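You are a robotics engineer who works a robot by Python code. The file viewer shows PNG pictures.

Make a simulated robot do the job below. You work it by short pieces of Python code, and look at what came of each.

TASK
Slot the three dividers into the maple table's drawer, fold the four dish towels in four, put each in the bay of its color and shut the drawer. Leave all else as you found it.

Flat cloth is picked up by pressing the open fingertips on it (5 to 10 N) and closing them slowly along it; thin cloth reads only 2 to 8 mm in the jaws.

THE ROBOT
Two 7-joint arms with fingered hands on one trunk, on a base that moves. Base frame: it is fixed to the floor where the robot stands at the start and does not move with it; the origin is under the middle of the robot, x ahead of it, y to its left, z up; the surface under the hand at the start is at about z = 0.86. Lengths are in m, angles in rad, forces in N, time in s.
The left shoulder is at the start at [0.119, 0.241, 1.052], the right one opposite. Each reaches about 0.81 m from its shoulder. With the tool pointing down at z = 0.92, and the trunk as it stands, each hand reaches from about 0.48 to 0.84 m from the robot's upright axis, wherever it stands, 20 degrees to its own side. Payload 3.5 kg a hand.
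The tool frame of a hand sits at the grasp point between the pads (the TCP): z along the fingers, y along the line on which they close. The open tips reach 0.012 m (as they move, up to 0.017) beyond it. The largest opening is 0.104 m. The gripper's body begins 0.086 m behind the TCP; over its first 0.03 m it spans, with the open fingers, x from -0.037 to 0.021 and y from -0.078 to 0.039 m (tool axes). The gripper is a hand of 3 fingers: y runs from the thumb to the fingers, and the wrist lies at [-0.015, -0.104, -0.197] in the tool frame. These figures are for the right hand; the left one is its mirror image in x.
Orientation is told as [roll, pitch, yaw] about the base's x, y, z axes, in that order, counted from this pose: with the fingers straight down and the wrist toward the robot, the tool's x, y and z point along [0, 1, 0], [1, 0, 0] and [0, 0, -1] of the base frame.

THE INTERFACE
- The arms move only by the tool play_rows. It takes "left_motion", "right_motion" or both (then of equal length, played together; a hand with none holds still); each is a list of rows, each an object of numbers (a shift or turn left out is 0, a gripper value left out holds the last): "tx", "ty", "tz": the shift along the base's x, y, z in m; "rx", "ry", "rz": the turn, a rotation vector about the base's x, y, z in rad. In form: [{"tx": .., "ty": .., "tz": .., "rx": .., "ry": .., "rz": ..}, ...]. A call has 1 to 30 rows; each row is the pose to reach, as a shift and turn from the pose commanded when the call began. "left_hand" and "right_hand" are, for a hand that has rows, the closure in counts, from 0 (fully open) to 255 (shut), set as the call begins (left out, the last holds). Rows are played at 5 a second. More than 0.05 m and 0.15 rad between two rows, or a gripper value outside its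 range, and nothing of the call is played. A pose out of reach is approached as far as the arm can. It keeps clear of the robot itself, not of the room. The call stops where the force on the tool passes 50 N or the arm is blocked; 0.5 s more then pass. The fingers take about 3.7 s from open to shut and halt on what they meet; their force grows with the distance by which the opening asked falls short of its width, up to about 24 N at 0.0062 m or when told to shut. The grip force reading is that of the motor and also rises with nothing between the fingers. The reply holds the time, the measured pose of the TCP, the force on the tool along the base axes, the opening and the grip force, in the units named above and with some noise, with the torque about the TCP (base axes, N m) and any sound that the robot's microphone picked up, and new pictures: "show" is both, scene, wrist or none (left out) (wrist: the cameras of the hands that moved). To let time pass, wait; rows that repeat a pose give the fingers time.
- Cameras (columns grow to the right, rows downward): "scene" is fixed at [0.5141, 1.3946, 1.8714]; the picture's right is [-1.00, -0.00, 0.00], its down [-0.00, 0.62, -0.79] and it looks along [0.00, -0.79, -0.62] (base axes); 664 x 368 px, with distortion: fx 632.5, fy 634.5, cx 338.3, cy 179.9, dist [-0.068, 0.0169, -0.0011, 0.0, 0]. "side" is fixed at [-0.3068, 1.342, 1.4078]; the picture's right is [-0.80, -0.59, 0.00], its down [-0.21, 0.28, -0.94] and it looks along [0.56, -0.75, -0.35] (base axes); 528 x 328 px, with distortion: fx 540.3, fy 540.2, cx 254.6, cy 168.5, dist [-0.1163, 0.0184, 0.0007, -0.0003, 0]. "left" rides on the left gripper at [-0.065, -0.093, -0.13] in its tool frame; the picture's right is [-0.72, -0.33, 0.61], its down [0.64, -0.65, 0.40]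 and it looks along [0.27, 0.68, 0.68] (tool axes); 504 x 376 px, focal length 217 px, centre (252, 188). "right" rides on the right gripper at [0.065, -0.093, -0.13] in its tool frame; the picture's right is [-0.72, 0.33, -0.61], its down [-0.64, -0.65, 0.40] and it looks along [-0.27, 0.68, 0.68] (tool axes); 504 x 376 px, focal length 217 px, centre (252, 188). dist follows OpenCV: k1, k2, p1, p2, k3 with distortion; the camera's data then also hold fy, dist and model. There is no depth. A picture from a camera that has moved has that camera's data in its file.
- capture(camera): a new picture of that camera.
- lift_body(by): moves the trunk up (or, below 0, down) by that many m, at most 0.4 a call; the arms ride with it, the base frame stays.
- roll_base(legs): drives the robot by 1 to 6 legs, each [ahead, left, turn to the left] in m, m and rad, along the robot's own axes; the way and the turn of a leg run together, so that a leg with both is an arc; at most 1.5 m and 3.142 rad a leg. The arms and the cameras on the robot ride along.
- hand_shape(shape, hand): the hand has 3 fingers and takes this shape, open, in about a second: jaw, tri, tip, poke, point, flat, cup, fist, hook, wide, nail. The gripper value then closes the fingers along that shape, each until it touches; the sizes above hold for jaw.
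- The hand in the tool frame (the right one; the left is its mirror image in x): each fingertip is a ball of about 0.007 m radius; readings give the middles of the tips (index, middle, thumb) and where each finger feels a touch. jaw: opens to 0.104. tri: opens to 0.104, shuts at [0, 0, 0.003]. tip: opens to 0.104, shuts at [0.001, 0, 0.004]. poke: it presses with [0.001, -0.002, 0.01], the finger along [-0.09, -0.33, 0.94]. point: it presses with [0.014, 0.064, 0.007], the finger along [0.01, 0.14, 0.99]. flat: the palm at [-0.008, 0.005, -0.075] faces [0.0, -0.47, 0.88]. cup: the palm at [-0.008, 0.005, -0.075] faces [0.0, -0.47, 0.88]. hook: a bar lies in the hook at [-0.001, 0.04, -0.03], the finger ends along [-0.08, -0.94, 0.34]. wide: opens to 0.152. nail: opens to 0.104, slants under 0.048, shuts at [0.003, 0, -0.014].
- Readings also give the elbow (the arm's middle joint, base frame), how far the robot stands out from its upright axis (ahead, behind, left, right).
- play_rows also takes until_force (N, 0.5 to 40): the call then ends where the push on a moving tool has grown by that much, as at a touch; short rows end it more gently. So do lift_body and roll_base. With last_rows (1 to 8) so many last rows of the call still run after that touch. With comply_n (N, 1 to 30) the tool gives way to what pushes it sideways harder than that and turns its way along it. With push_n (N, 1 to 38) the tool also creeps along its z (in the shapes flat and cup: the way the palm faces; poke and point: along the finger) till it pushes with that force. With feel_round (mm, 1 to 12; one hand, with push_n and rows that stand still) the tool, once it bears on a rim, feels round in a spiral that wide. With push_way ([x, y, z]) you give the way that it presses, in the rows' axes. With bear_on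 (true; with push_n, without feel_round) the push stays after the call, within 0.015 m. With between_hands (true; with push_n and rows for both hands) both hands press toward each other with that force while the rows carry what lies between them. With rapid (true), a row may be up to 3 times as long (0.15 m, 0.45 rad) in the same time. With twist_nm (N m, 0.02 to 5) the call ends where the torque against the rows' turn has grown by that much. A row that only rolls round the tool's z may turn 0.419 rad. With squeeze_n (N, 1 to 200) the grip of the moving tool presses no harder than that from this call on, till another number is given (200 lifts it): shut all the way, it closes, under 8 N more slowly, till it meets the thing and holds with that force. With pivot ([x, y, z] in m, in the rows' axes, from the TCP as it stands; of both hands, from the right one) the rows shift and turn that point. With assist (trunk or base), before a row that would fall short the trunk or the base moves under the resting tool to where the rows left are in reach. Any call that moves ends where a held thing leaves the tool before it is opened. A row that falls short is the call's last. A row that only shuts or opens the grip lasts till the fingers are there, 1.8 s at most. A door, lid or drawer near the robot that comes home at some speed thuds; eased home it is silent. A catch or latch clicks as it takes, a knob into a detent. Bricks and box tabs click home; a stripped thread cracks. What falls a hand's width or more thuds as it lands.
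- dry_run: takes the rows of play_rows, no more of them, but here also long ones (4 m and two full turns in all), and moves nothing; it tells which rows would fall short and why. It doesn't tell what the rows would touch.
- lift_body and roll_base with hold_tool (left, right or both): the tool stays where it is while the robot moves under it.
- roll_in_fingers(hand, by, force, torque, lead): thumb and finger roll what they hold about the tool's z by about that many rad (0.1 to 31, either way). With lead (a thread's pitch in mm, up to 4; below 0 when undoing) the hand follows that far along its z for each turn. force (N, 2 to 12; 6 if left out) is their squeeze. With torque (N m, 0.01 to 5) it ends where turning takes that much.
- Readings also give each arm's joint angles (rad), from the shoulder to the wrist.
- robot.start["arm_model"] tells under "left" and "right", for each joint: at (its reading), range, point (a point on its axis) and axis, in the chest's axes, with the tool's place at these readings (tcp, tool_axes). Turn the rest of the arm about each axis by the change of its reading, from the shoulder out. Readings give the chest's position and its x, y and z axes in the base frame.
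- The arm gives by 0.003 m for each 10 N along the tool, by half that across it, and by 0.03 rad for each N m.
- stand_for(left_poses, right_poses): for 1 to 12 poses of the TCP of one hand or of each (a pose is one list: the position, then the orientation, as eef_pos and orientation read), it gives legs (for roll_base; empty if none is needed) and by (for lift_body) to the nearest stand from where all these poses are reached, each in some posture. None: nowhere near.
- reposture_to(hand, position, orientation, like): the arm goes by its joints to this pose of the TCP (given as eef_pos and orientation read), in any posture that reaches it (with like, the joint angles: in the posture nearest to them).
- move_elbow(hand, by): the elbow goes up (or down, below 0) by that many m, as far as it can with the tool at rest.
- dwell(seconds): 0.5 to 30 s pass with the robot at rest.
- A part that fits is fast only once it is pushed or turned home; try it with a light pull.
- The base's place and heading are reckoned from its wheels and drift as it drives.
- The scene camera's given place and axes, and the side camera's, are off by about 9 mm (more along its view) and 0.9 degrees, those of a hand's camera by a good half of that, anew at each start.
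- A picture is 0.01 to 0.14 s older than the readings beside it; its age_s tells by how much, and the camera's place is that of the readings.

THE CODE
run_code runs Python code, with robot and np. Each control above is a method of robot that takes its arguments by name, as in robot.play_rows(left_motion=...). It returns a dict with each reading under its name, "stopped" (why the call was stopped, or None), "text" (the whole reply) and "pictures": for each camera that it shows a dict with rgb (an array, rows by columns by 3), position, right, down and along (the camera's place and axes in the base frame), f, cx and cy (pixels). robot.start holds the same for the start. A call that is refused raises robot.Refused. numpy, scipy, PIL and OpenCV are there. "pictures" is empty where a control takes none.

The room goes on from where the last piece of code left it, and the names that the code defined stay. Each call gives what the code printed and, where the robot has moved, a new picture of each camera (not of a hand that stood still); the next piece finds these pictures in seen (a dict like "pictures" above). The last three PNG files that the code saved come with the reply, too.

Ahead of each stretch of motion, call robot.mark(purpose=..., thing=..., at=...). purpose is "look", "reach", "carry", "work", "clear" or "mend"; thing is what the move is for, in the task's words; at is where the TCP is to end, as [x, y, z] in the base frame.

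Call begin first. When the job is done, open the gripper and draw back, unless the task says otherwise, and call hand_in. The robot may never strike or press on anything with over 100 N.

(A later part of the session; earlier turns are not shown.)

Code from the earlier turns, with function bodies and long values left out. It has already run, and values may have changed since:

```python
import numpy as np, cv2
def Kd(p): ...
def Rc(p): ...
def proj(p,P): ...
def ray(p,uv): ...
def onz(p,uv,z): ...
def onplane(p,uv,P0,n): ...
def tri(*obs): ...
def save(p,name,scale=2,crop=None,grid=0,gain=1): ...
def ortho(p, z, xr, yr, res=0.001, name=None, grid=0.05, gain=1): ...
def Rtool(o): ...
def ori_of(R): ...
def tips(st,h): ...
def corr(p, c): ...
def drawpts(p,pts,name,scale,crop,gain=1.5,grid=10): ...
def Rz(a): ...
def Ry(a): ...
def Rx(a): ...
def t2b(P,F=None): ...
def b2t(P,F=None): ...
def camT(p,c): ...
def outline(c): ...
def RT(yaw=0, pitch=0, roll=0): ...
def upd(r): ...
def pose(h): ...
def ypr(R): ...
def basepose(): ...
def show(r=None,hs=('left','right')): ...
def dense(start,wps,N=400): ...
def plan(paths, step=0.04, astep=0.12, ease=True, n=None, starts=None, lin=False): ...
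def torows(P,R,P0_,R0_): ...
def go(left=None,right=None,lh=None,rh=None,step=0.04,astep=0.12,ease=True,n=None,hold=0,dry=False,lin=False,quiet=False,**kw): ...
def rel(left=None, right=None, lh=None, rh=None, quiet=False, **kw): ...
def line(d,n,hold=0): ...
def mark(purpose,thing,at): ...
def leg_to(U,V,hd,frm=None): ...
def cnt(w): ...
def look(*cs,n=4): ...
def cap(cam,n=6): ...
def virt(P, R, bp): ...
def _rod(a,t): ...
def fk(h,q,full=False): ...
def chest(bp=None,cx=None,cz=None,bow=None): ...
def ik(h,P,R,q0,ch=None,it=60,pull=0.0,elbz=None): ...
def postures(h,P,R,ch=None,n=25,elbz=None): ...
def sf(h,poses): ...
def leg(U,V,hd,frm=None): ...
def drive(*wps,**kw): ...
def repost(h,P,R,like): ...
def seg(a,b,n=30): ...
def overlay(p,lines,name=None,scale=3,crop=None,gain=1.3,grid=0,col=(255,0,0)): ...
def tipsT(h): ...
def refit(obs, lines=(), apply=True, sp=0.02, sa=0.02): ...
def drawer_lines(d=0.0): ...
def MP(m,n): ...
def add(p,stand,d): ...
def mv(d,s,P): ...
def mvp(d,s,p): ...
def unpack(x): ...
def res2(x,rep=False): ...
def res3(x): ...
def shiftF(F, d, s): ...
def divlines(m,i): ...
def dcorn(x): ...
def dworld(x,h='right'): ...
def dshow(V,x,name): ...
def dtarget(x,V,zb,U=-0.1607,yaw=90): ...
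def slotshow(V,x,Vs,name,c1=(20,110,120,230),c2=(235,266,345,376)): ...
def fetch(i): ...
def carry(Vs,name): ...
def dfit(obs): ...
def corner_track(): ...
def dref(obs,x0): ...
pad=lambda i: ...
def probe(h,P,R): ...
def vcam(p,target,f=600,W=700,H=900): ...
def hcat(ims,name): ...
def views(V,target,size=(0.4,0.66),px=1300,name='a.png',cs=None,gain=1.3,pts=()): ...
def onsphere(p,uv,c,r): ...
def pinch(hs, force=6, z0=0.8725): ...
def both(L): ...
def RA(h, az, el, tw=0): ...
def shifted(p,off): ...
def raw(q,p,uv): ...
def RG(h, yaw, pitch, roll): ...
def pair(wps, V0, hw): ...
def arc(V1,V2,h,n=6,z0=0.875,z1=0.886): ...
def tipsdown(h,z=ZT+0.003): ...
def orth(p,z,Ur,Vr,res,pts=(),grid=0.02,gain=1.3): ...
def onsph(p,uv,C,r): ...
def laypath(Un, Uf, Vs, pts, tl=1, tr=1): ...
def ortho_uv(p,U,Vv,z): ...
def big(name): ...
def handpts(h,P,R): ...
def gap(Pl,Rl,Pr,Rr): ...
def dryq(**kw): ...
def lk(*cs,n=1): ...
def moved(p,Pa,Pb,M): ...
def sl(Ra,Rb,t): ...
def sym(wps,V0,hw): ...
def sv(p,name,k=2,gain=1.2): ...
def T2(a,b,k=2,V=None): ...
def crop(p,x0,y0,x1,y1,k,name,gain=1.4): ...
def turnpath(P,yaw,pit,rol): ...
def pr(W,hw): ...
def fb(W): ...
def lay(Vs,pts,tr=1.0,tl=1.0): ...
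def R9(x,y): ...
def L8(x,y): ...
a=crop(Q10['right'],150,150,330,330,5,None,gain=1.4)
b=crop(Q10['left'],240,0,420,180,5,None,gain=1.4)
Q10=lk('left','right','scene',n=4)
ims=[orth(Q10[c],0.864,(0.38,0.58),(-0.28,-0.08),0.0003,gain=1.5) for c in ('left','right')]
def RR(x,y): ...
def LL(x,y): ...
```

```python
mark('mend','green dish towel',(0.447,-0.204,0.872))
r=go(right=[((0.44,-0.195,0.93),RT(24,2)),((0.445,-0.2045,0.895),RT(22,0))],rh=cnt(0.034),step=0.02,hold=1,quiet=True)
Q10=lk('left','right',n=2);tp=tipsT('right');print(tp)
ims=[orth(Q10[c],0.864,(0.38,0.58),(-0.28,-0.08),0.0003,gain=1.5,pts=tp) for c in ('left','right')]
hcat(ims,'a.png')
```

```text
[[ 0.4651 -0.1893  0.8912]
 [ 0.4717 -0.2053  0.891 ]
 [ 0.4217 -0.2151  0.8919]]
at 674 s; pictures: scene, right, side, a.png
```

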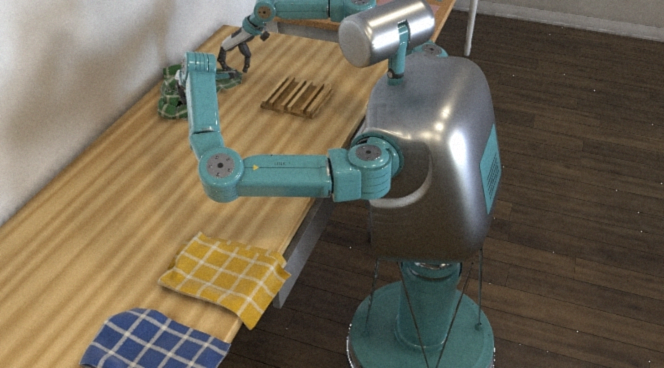

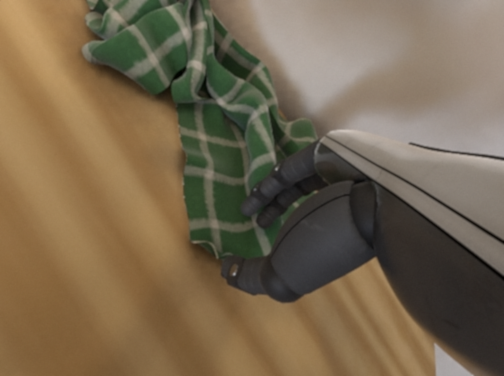

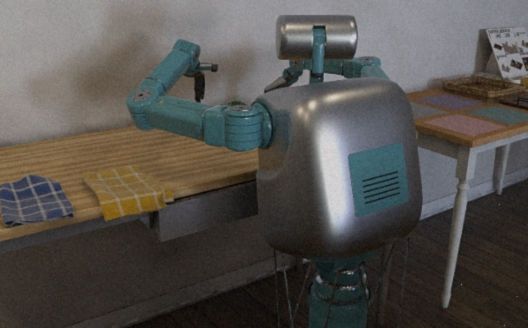

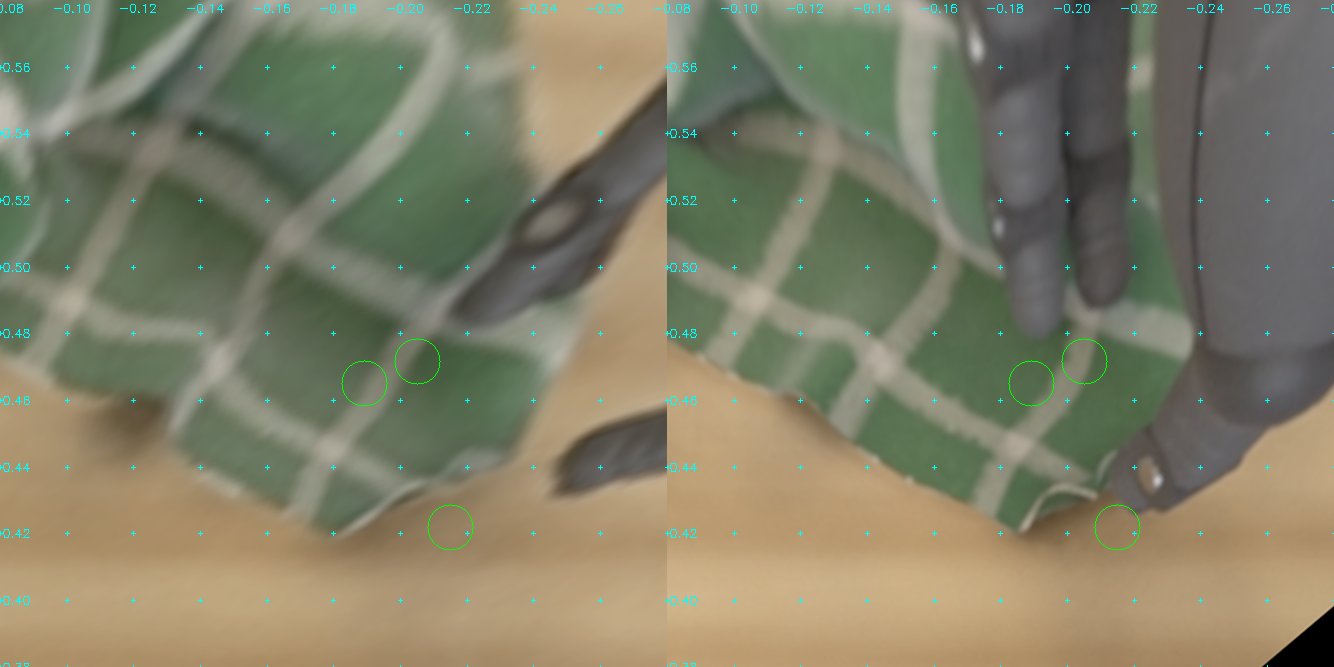

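```python
r=go(right=[((0.446,-0.203,0.879),RT(22,0))],step=0.012,quiet=True)
r=pinch(['right'],force=7)
Qa=lk('left','right',n=1)
mark('carry','green dish towel',(0.25,-0.02,1.44))
r=go(right=[((0.448,-0.199,0.895),RT(22,1)),((0.45,-0.18,0.94),RT(24,4,2))],step=0.012,hold=0)
Q10=lk('left','right',n=1)
a0=crop(Qa['right'],150,150,330,330,3,None,gain=1.4)
a=crop(Q10['right'],150,150,330,330,3,None,gain=1.4);b=crop(Q10['left'],270,0,390,120,4.5,None,gain=1.4);hcat([a0,a,b],'a.png')
```

```text
t=678.0 stopped=None base [-0.282  0.08   0.047] chest z 1.0561
  right [ 0.4466 -0.2034  0.8706] [22.   0.5 -0.1] F [ 2.2 -0.7  8.3] w 0.0042 gf 24.3 elb [ 0.08 -0.33  1.08] q [1.98, 0.68, -1.76, 1.08, 1.71, -0.87, -0.01]
  | right joints allow a turn about the tool's z of: [1.745, -0.524]
right z at touch 0.8717 [[0.0086, 0.0029, 0.0017], [-0.0115, 0.0057, 0.002], [0.0009, -0.0039, 0.0005]]
t=680.4 stopped=None base [-0.282  0.08   0.047] chest z 1.056
  right [ 0.4491 -0.1799  0.9345] [24.1  3.7  1.8] F [ 0.2 -0.8 -0.8] w 0.0 gf 24.0 elb [ 0.08 -0.33  1.1 ] q [2.05, 0.67, -1.68, 1.08, 1.74, -0.95, -0.02]
  | right joints allow a turn about the tool's z of: [1.745, -0.524]
at 680 s; pictures: scene, right, side, a.png
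```

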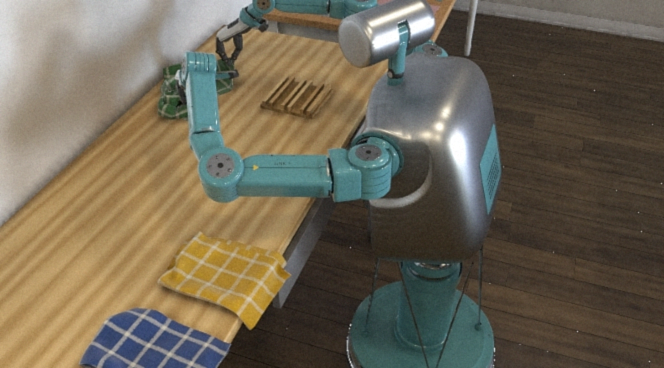

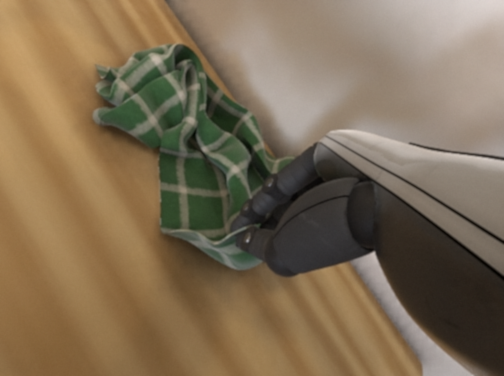

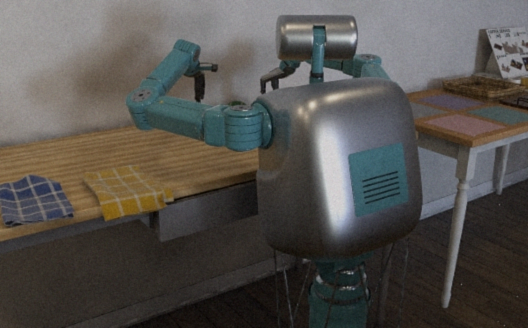

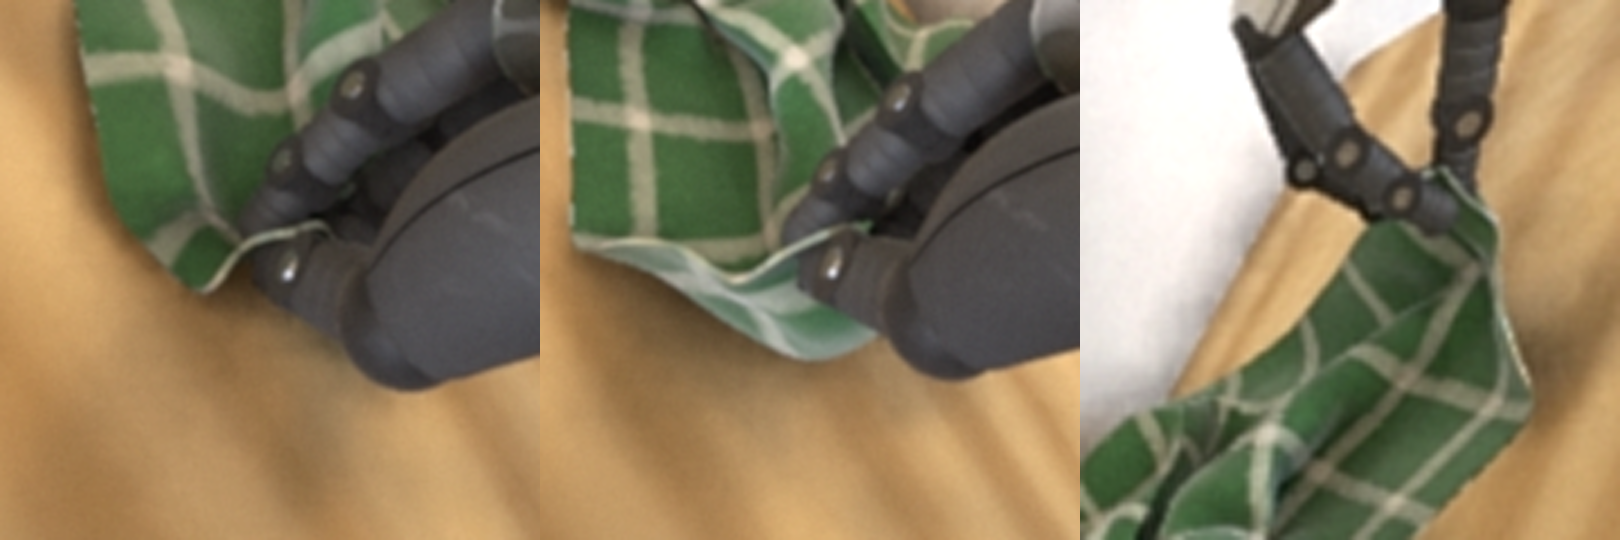

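```python
Rl0=pose('left')[1];Lt=RA('left',-15,12)
Rr=[((0.44,-0.11,1.07),RT(30,14,4)),((0.40,-0.04,1.23),RT(42,28,6)),((0.31,-0.005,1.37),RT(62,40,2)),((0.19,0.0,1.435),RT(82,44,-3))]
L=[((0.365,0.20,1.03),sl(Rl0,Lt,0.25)),((0.35,0.235,1.07),sl(Rl0,Lt,0.55)),((0.325,0.235,1.11),sl(Rl0,Lt,0.85)),((0.30,0.215,1.14),Lt)]
d=dryq(left=L,right=Rr,step=0.033);print(d)
if 'every' in d:
    r=go(left=L,right=Rr,lh=cnt(0.036),step=0.033)
    r=drive((-0.37,0.17,0))
    robot.dwell(seconds=2)
    Q4=lk('left','right','scene','side',n=1)
    sv(Q4['left'],'a.png',k=3);crop(Q4['scene'],170,0,370,220,5,'b.png',gain=1.3)
```

```text
every row is in reach
t=686.0 stopped=None base [-0.282  0.08   0.047] chest z 1.0543
  left [0.3004 0.2141 1.1402] [-15.3   0.2 -78. ] F [-0.3  1.9  0.3] w 0.0361 gf 0.1 elb [0.05 0.53 1.  ] q [1.53, 0.85, -0.66, 1.6, 2.06, -0.99, 0.87]
  right [ 0.1902 -0.0008  1.4346] [82.1 43.7 -2.8] F [ 0.8  0.5 -3.6] w 0.0 gf 24.1 elb [ 0.03 -0.25  1.26] q [2.63, 0.37, -1.02, 0.69, 2.39, -1.42, -0.43]
  | left joints allow a turn about the tool's z of: [1.92, -1.745]
  | right joints allow a turn about the tool's z of: [1.745, -0.175]
t=688.0 stopped=None base [-0.37   0.165 -0.125] chest z 1.0542
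  left [0.2131 0.3036 1.14  ] [-15.3   0.2 -78. ] F [-0.1  1.2  0.3] w 0.0361 gf 0.1 elb [-0.04  0.62  1.  ] q [1.53, 0.85, -0.66, 1.6, 2.06, -0.99, 0.87]
  right [0.1026 0.0894 1.4346] [82.  43.7 -2.8] F [ 0.3  0.  -3.1] w 0.0 gf 24.0 elb [-0.05 -0.16  1.26] q [2.63, 0.37, -1.02, 0.69, 2.39, -1.42, -0.43]
at 692 s; pictures: scene, right, left, side, a.png, b.png
```

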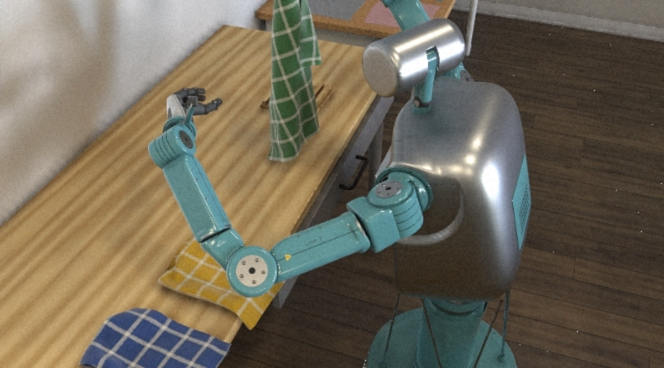

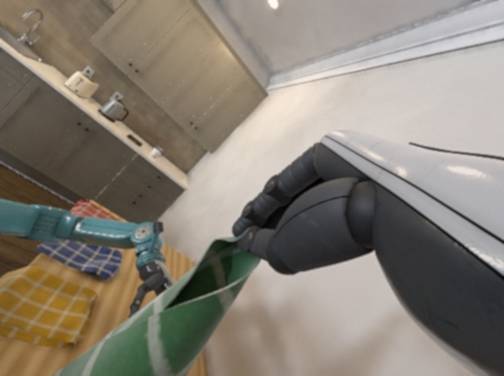

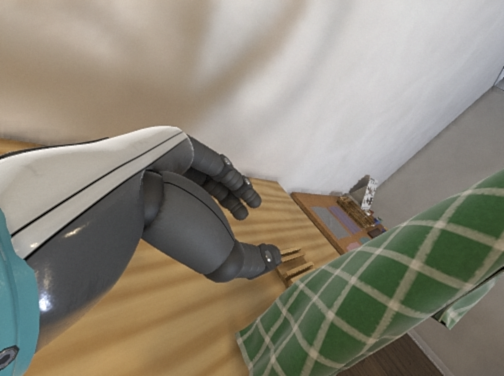

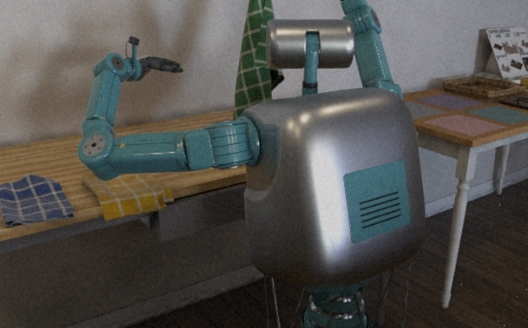

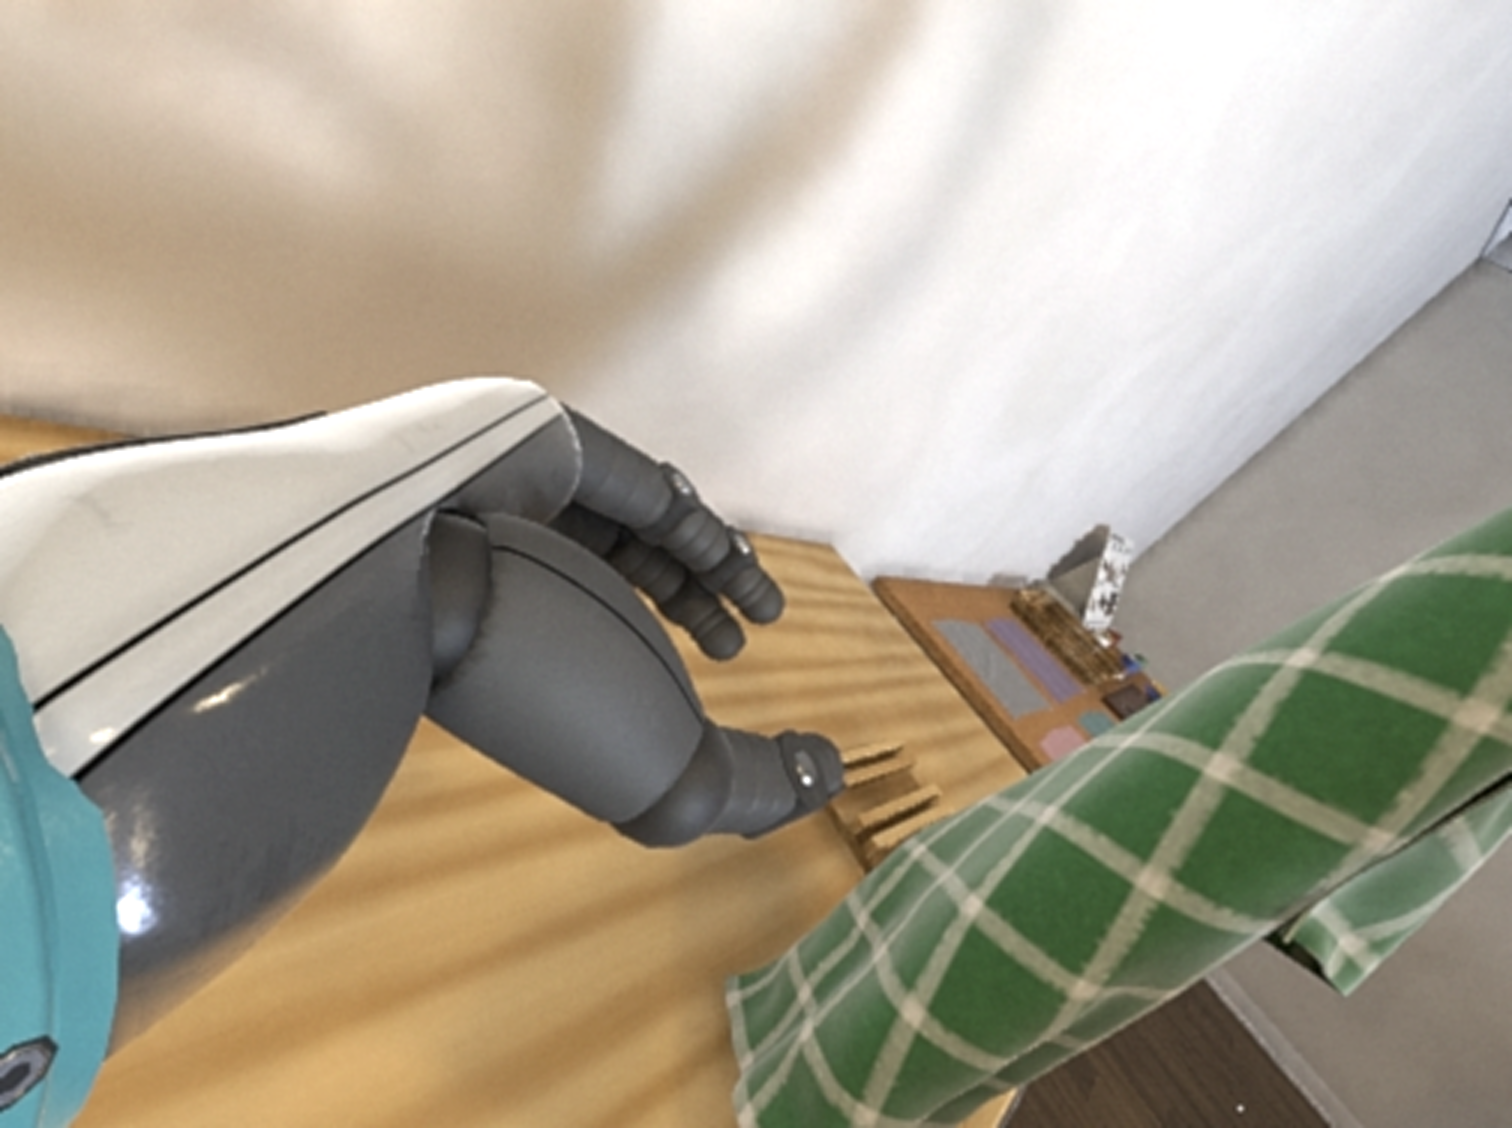

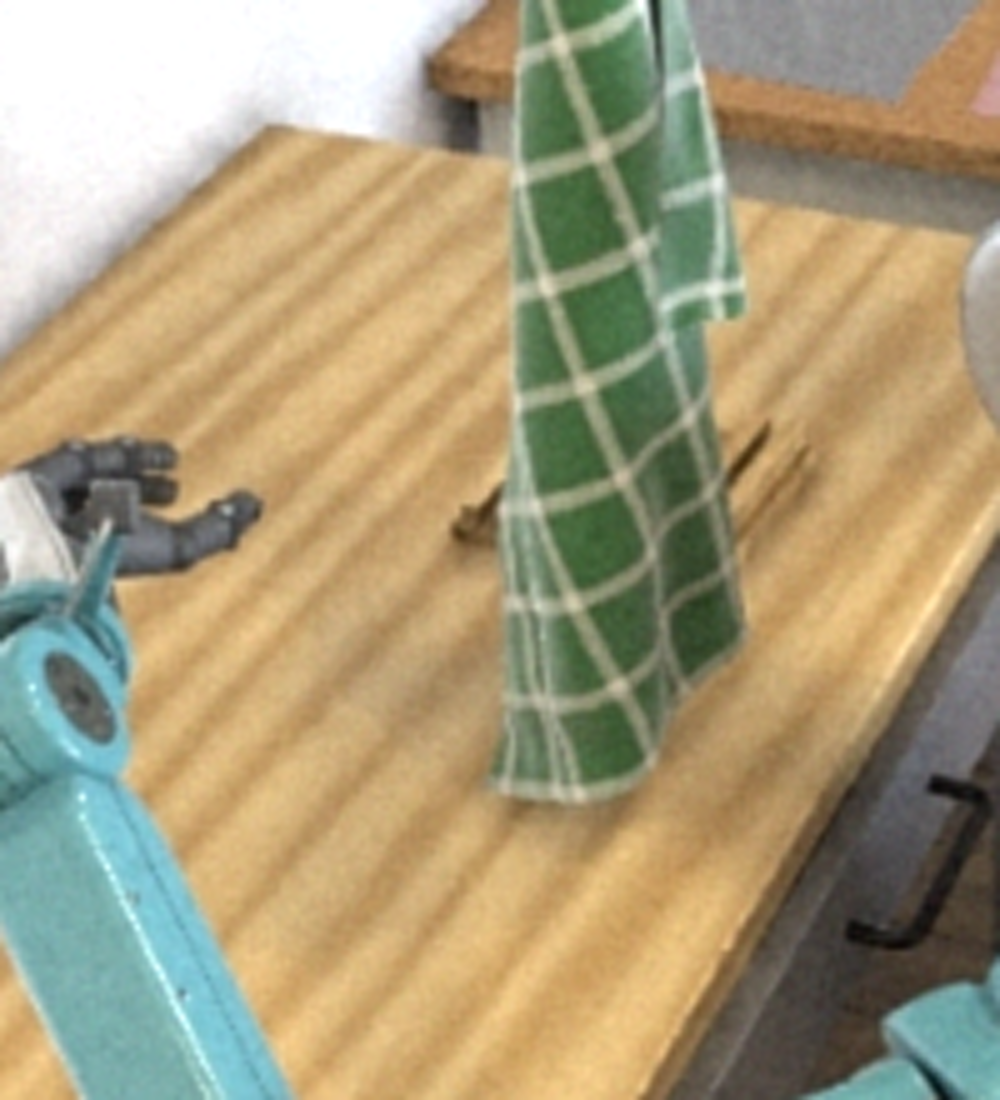

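```python
Q4=lk('left','right','scene','side',n=3)
a=crop(Q4['scene'],255,0,345,90,10,None,gain=1.4);b=crop(Q4['left'],404,230,504,340,9,None,gain=1.4)
hcat([a,b[:900]],'a.png')
a=crop(Q4['side'],220,0,300,130,7,None,gain=2.2);b=crop(Q4['right'],100,220,290,376,5,None,gain=1.6)
hcat([a[:780],b],'b.png')
tp=tipsT('left');print([np.round(proj(Q4['scene'],t),1) for t in tp])
```

```text
[array([203.1,  91.2]), array([202.9,  98.8]), array([219.7, 101.6])]
at 695 s; pictures: a.png, b.png
```

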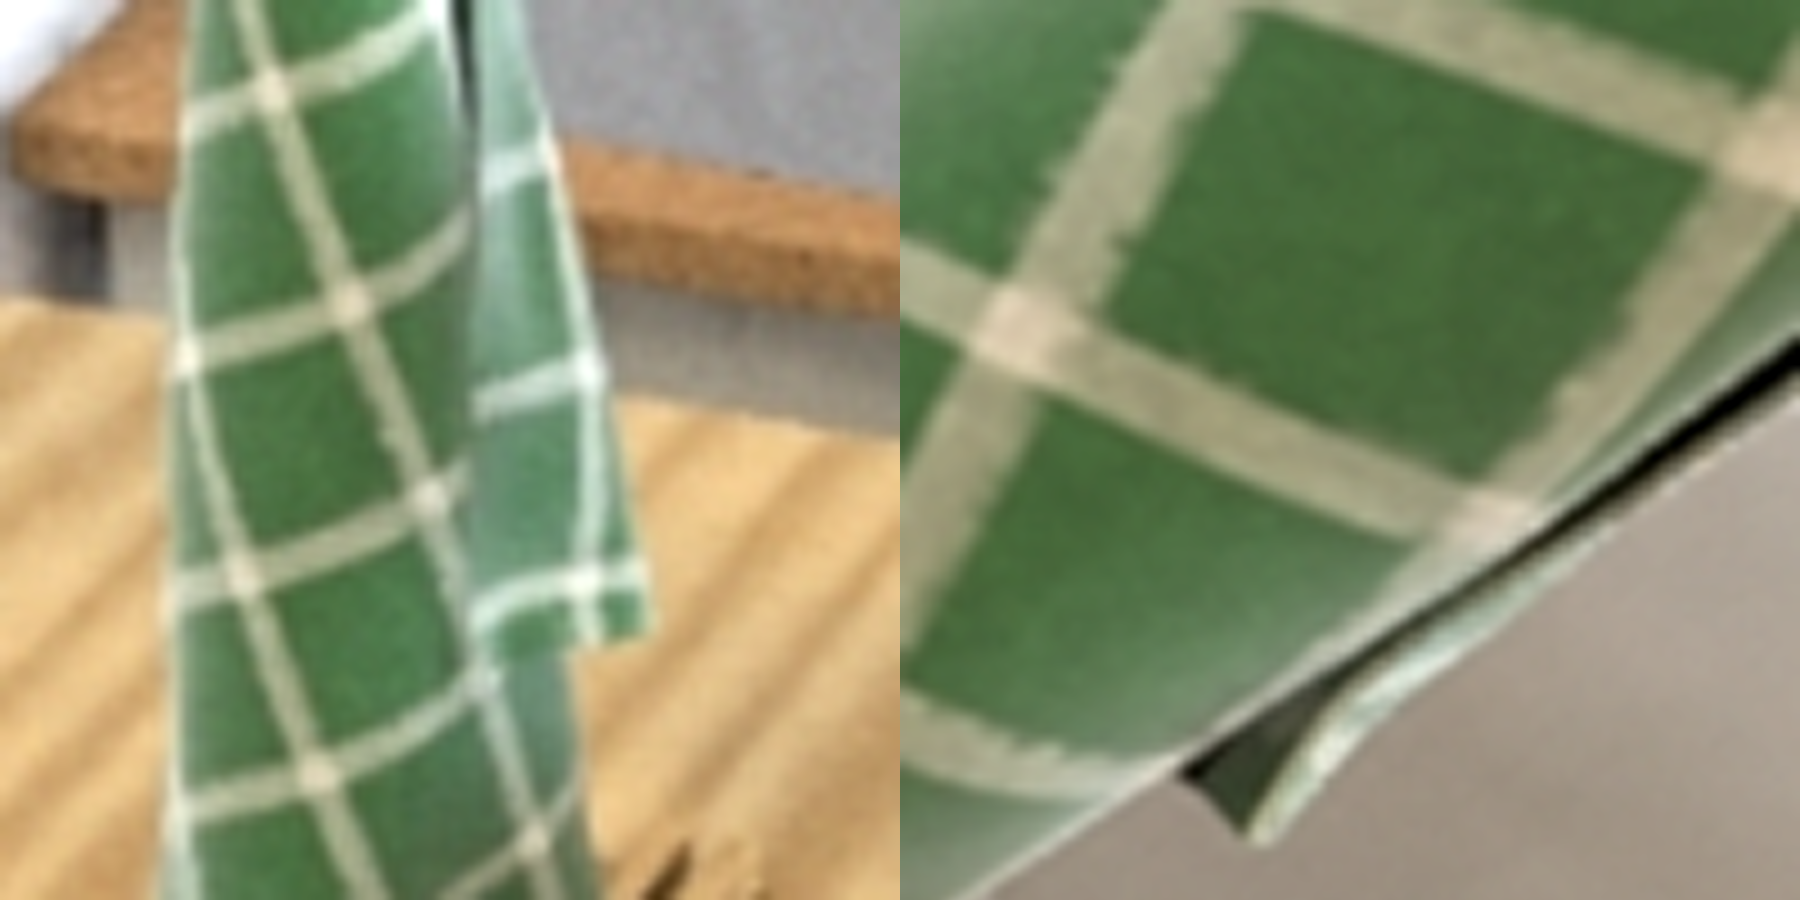

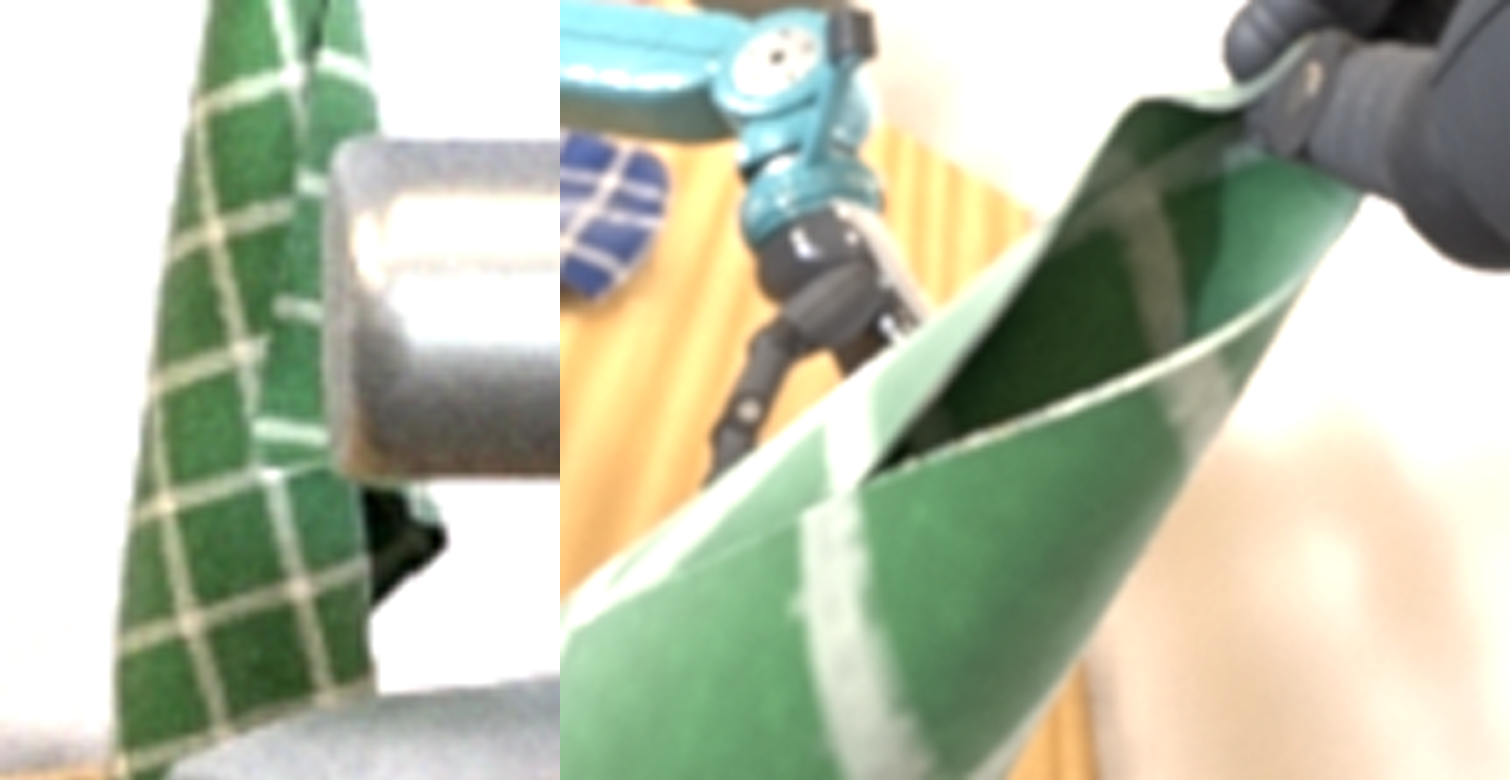

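```python
ims=[]
for i in range(3):
    robot.dwell(seconds=0.6)
    Q4=lk('left','scene',n=1)
    ims.append(np.vstack([crop(Q4['left'],394,240,504,350,6,None,gain=1.4),crop(Q4['scene'],255,0,345,90,660/90,None,gain=1.4)[:,:660]]))
hcat(ims,'a.png')
```

```text
at 698 s; pictures: scene, side, a.png
```

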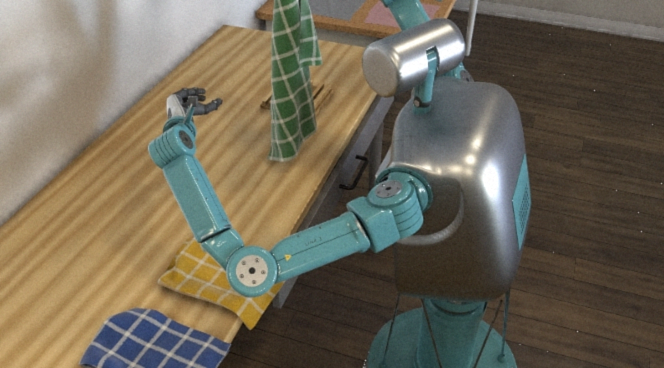

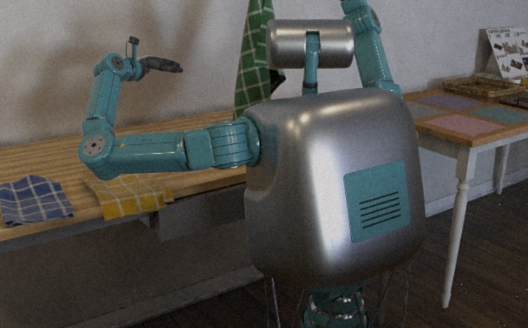

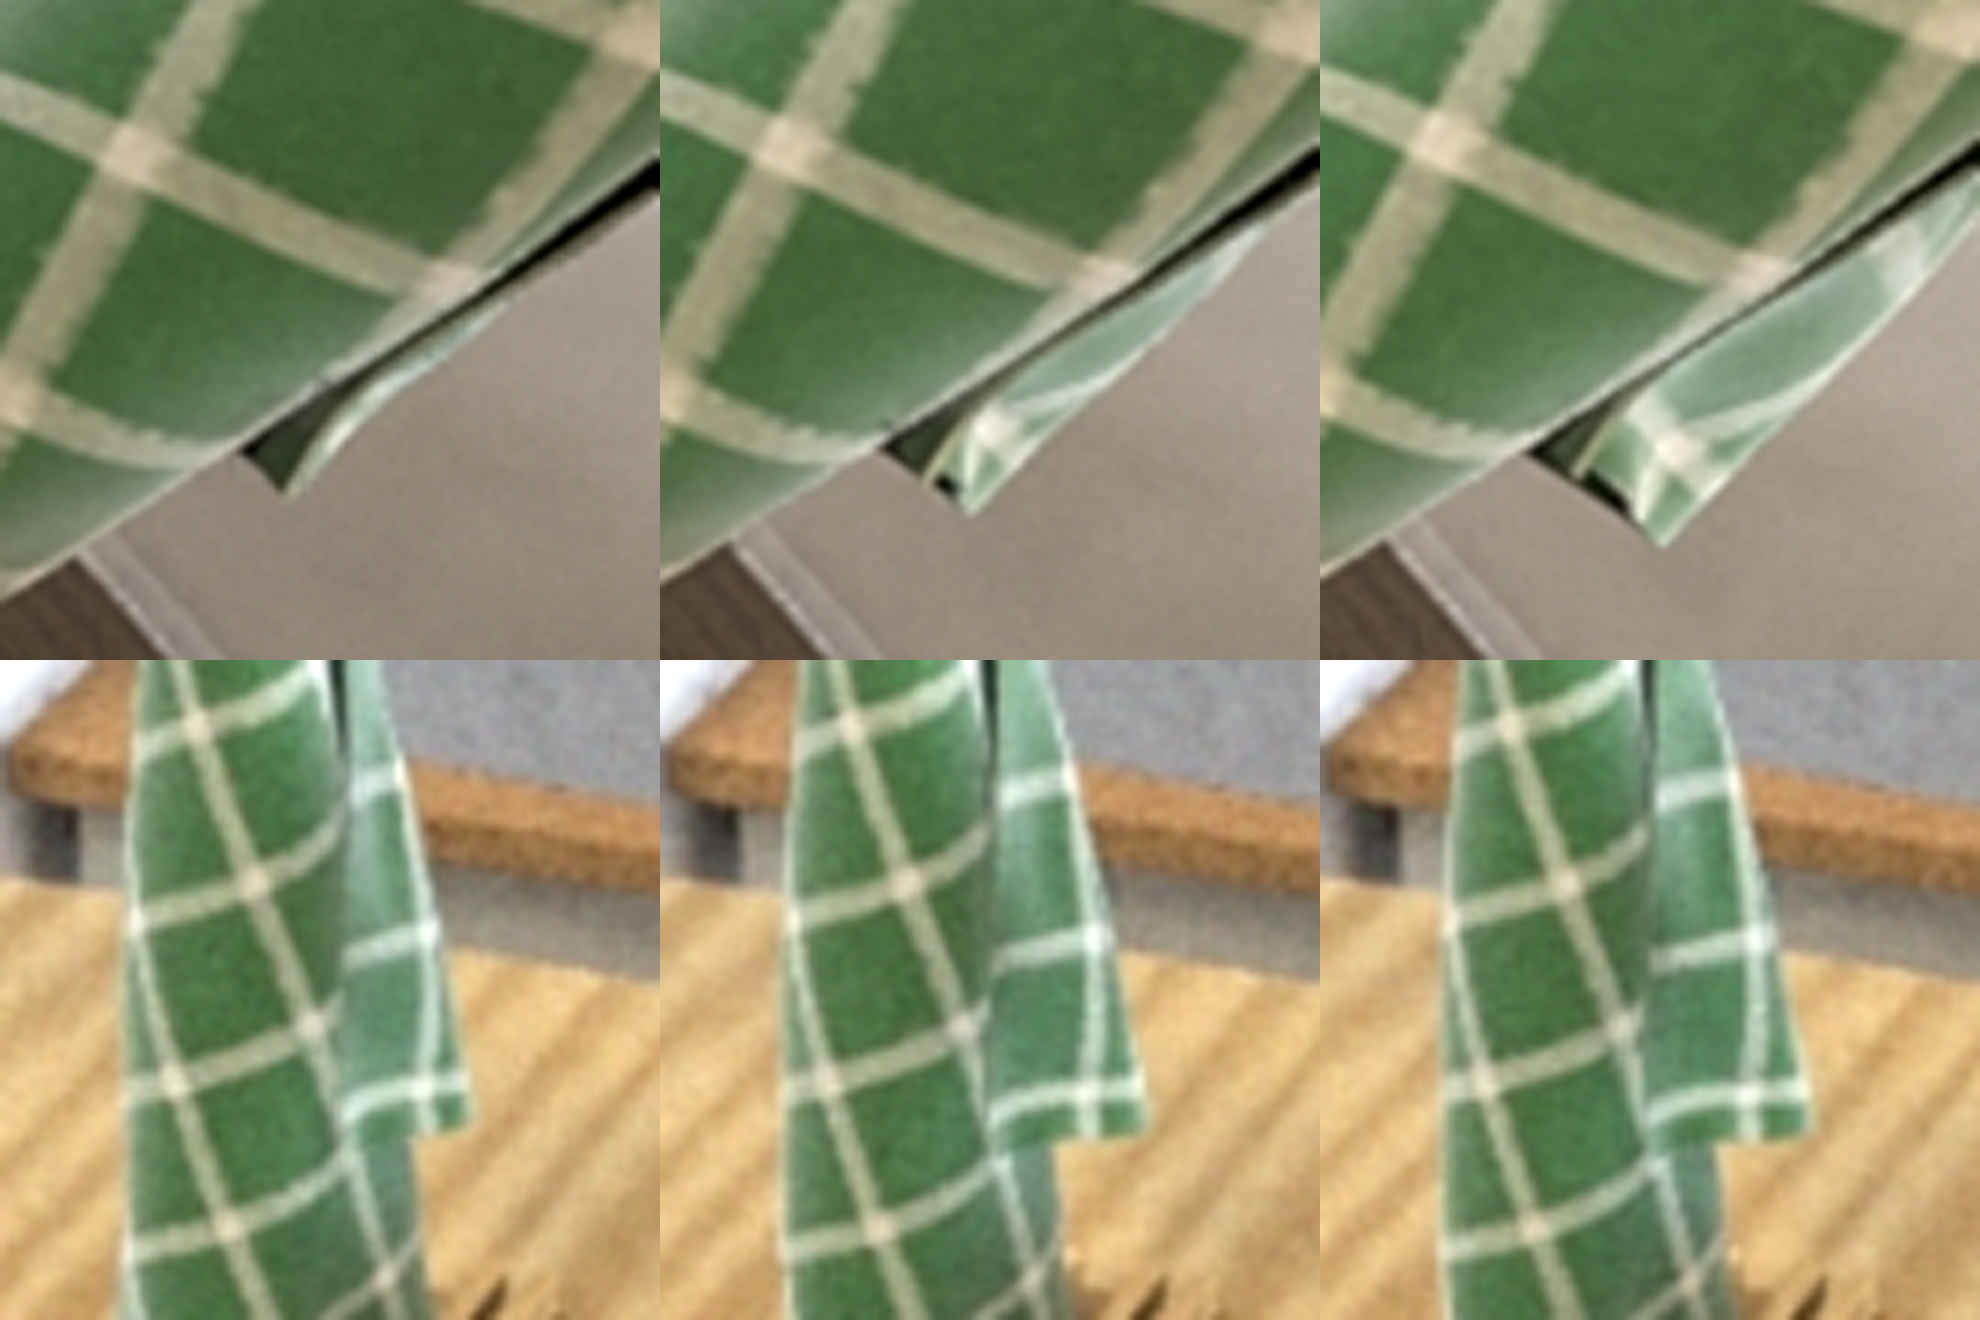

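```python
Qs=Q4
def TT(s,l): return tri((Qs['scene'],(s[0]-0.5,s[1]-0.5)),(Qs['left'],(l[0]-0.5,l[1]-0.5)))
print('corner',TT((299.7,67.5),(436.5,318.7)))
print('stripe at edge',TT((300.2,62.0),(446,308)))
print('cross',TT((314.3,58.4),(453.2,315)))
print('outer',TT((321.8,64.1),(451,330.8)))
print('edge s2',TT((300.5,42),(489,280)))
print('body1',TT((295.9,49.8),(468,285.8)))
print('body2',TT((301,68.2),(426.5,313.3)))
print('body3',TT((255+(1532-1320)/7.33,(1225-660)/7.33),(394+(1330-1320)/6,240+395/6)))
print('body4',TT((255+(1485-1320)/7.33,(1085-660)/7.33),(394+(1450-1320)/6,240+148/6)))
print('long corner',onsph(Qs['scene'],(316,127),pose('right')[0],0.465))
```

```text
corner (array([0.0706, 0.1384, 1.1534]), [0.8, 1.7])
stripe at edge (array([0.0721, 0.1314, 1.1652]), [0.2, 0.4])
cross (array([0.0536, 0.0912, 1.1572]), [0.2, 0.4])
outer (array([0.0391, 0.0816, 1.1402]), [0.0, 0.1])
edge s2 (array([0.0732, 0.1223, 1.2116]), [0.0, 0.1])
body1 (array([0.08  , 0.1341, 1.1961]), [0.2, 0.5])
body2 (array([0.074 , 0.1243, 1.1448]), [0.2, 0.5])
body3 (array([0.1004, 0.1635, 1.1372]), [0.4, 0.9])
body4 (array([0.1189, 0.1524, 1.1782]), [0.0, 0.0])
long corner [array([-0.1  ,  0.458,  1.236]), array([0.048, 0.106, 0.973])]
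at 698 s; pictures: none, as the robot has not moved
```

```python
Rg=RA('left',-10,8)
L=[((0.13,0.26,1.16),RA('left',-13,10)),((0.082,0.195,1.172),Rg),((0.081,0.156,1.170),Rg)]
d=dryq(left=L+[((0.068,0.118,1.168),Rg)]);print(d)
if 'every' in d:
    mark('reach','green dish towel',(0.068,0.118,1.168))
    r=go(left=L,lh=cnt(0.030),step=0.018,hold=3)
    Q5=lk('left','scene','side',n=1)
    crop(Q5['left'],160,110,420,330,5,'a.png',gain=1.5);crop(Q5['scene'],245,10,345,110,9,'b.png',gain=1.4);print(tipsT('left'))
```

```text
every row is in reach
t=701.5 stopped=None base [-0.37   0.165 -0.125] chest z 1.0535
  left [0.0803 0.1563 1.1699] [ -9.9   0.2 -82.1] F [-0.4  1.   0.2] w 0.0307 gf 0.1 elb [-0.02  0.61  1.04] q [1.73, 0.79, -0.88, 2.27, 1.24, -0.75, 2.07]
  | left joints allow a turn about the tool's z of: [6.283, -2.269]
[[0.1015 0.1484 1.1757]
 [0.1016 0.1504 1.1589]
 [0.0579 0.1566 1.1694]]
at 702 s; pictures: scene, left, side, a.png, b.png
```

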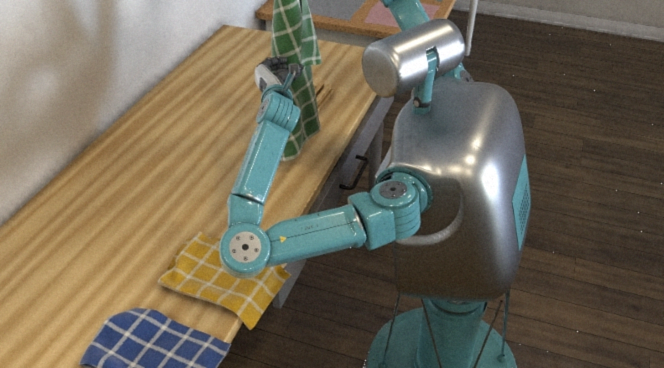

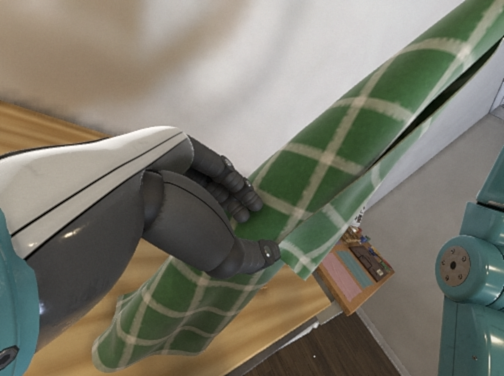

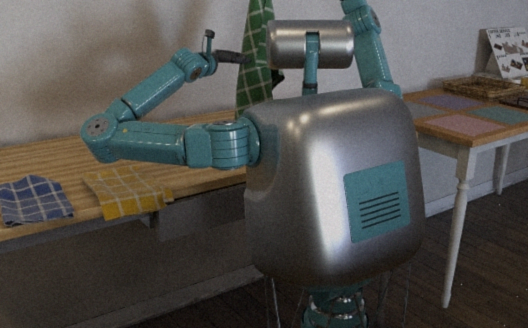

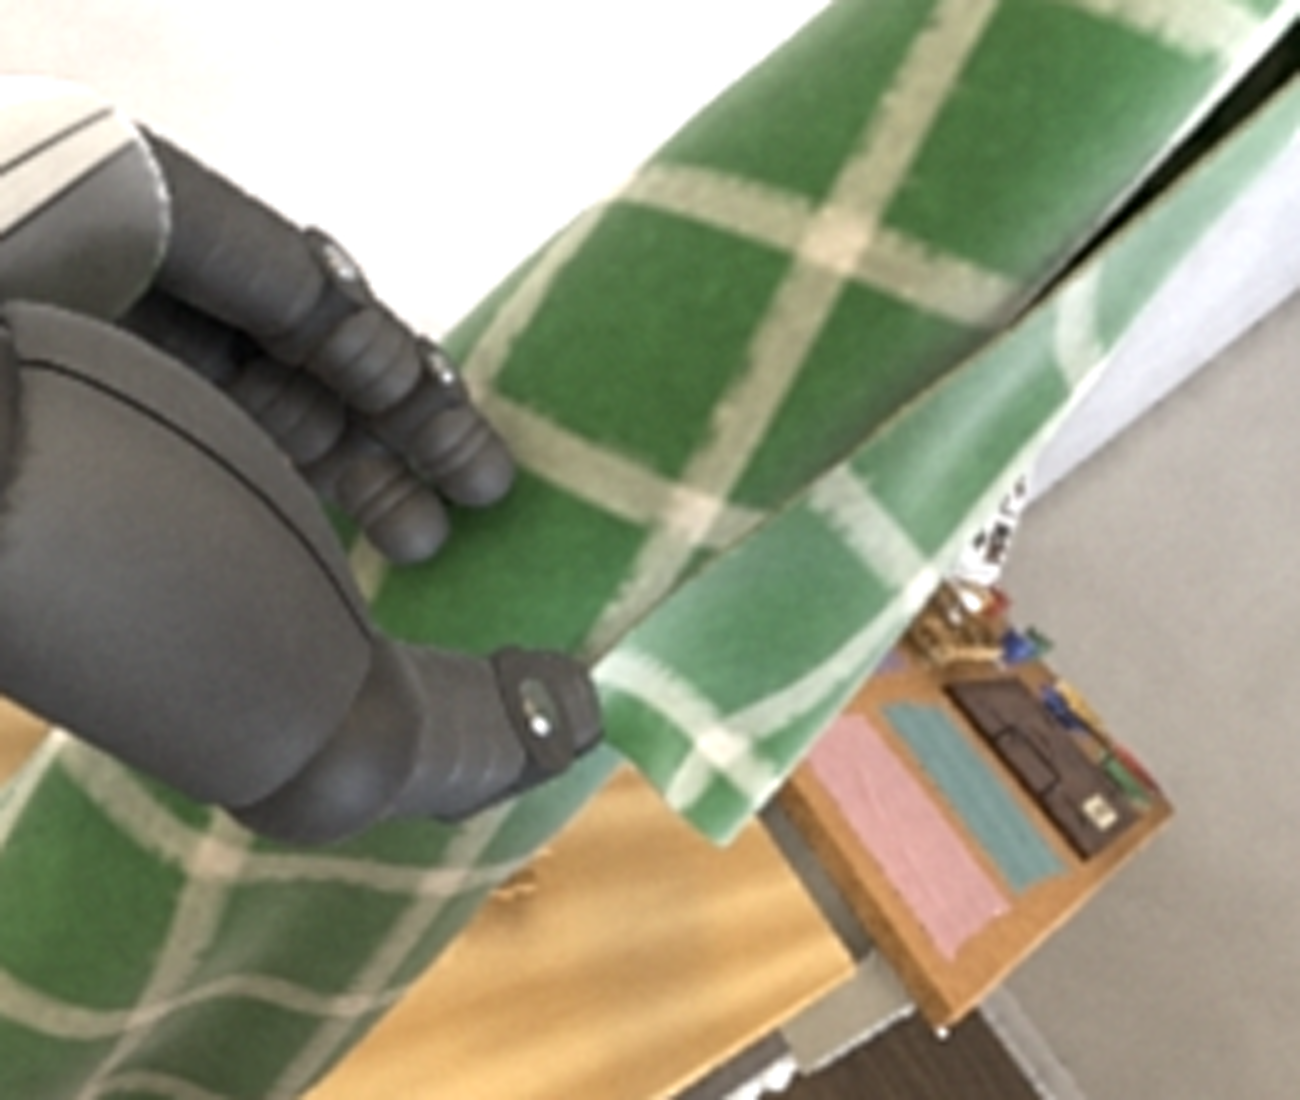

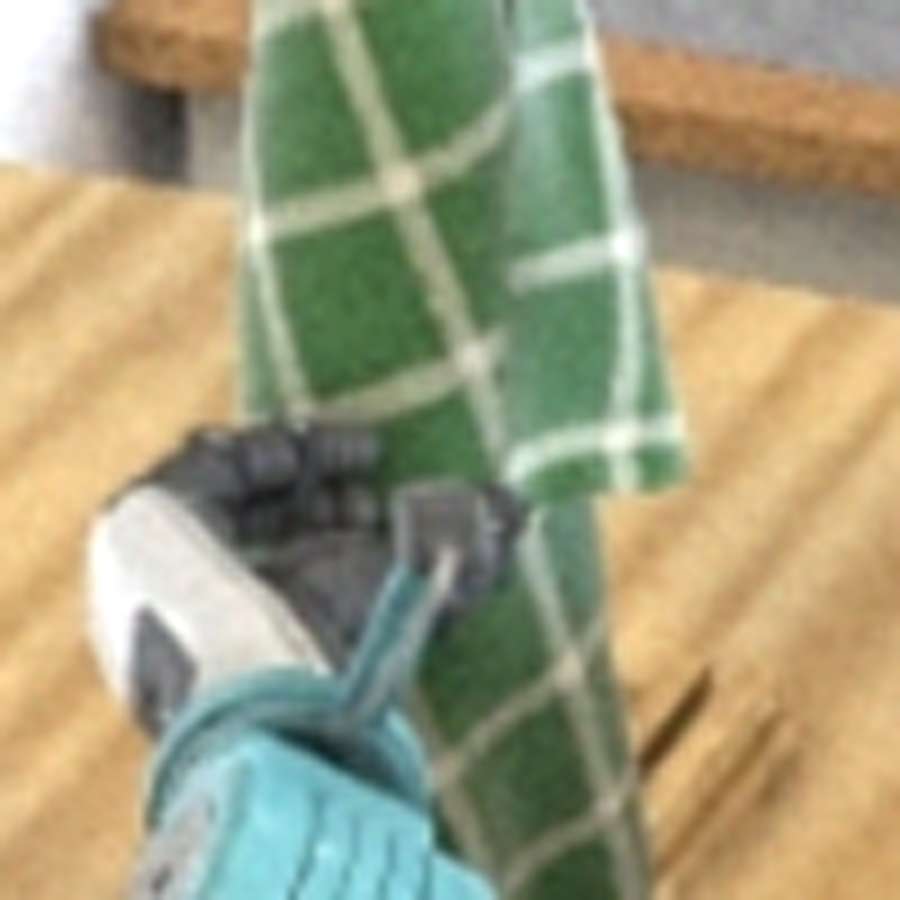

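```python
Pr,Rr0=pose('right')
Rr=[((0.11,0.09,1.425),RT(62,34,4)),((0.12,0.085,1.405),RT(42,20,14)),((0.125,0.08,1.39),RT(22,5,22))]
L=[((0.095,0.22,1.16),RA('left',-10,8)),((0.11,0.27,1.135),RA('left',-8,10)),((0.12,0.29,1.11),RA('left',-5,12))]
d=dryq(left=L,right=Rr,astep=0.1);print(d)
if 'every' in d:
    mark('mend','green dish towel',(0.125,0.08,1.39))
    r=go(left=L,right=Rr,astep=0.1,hold=1)
    robot.dwell(seconds=2)
    Q4=lk('left','right','scene','side',n=1)
    sv(Q4['left'],'a.png',k=3);crop(Q4['scene'],190,0,390,220,5,'b.png',gain=1.3)
```

```text
right hand would fall short: row 12, 13 (row 12: the arm is stretched; short by 0.003 m and 0.105 rad; the last pose is in reach with the trunk moved by 0.1 m; with assist the robot looks for a place from which the rows are in rea
at 702 s; pictures: scene, side
```

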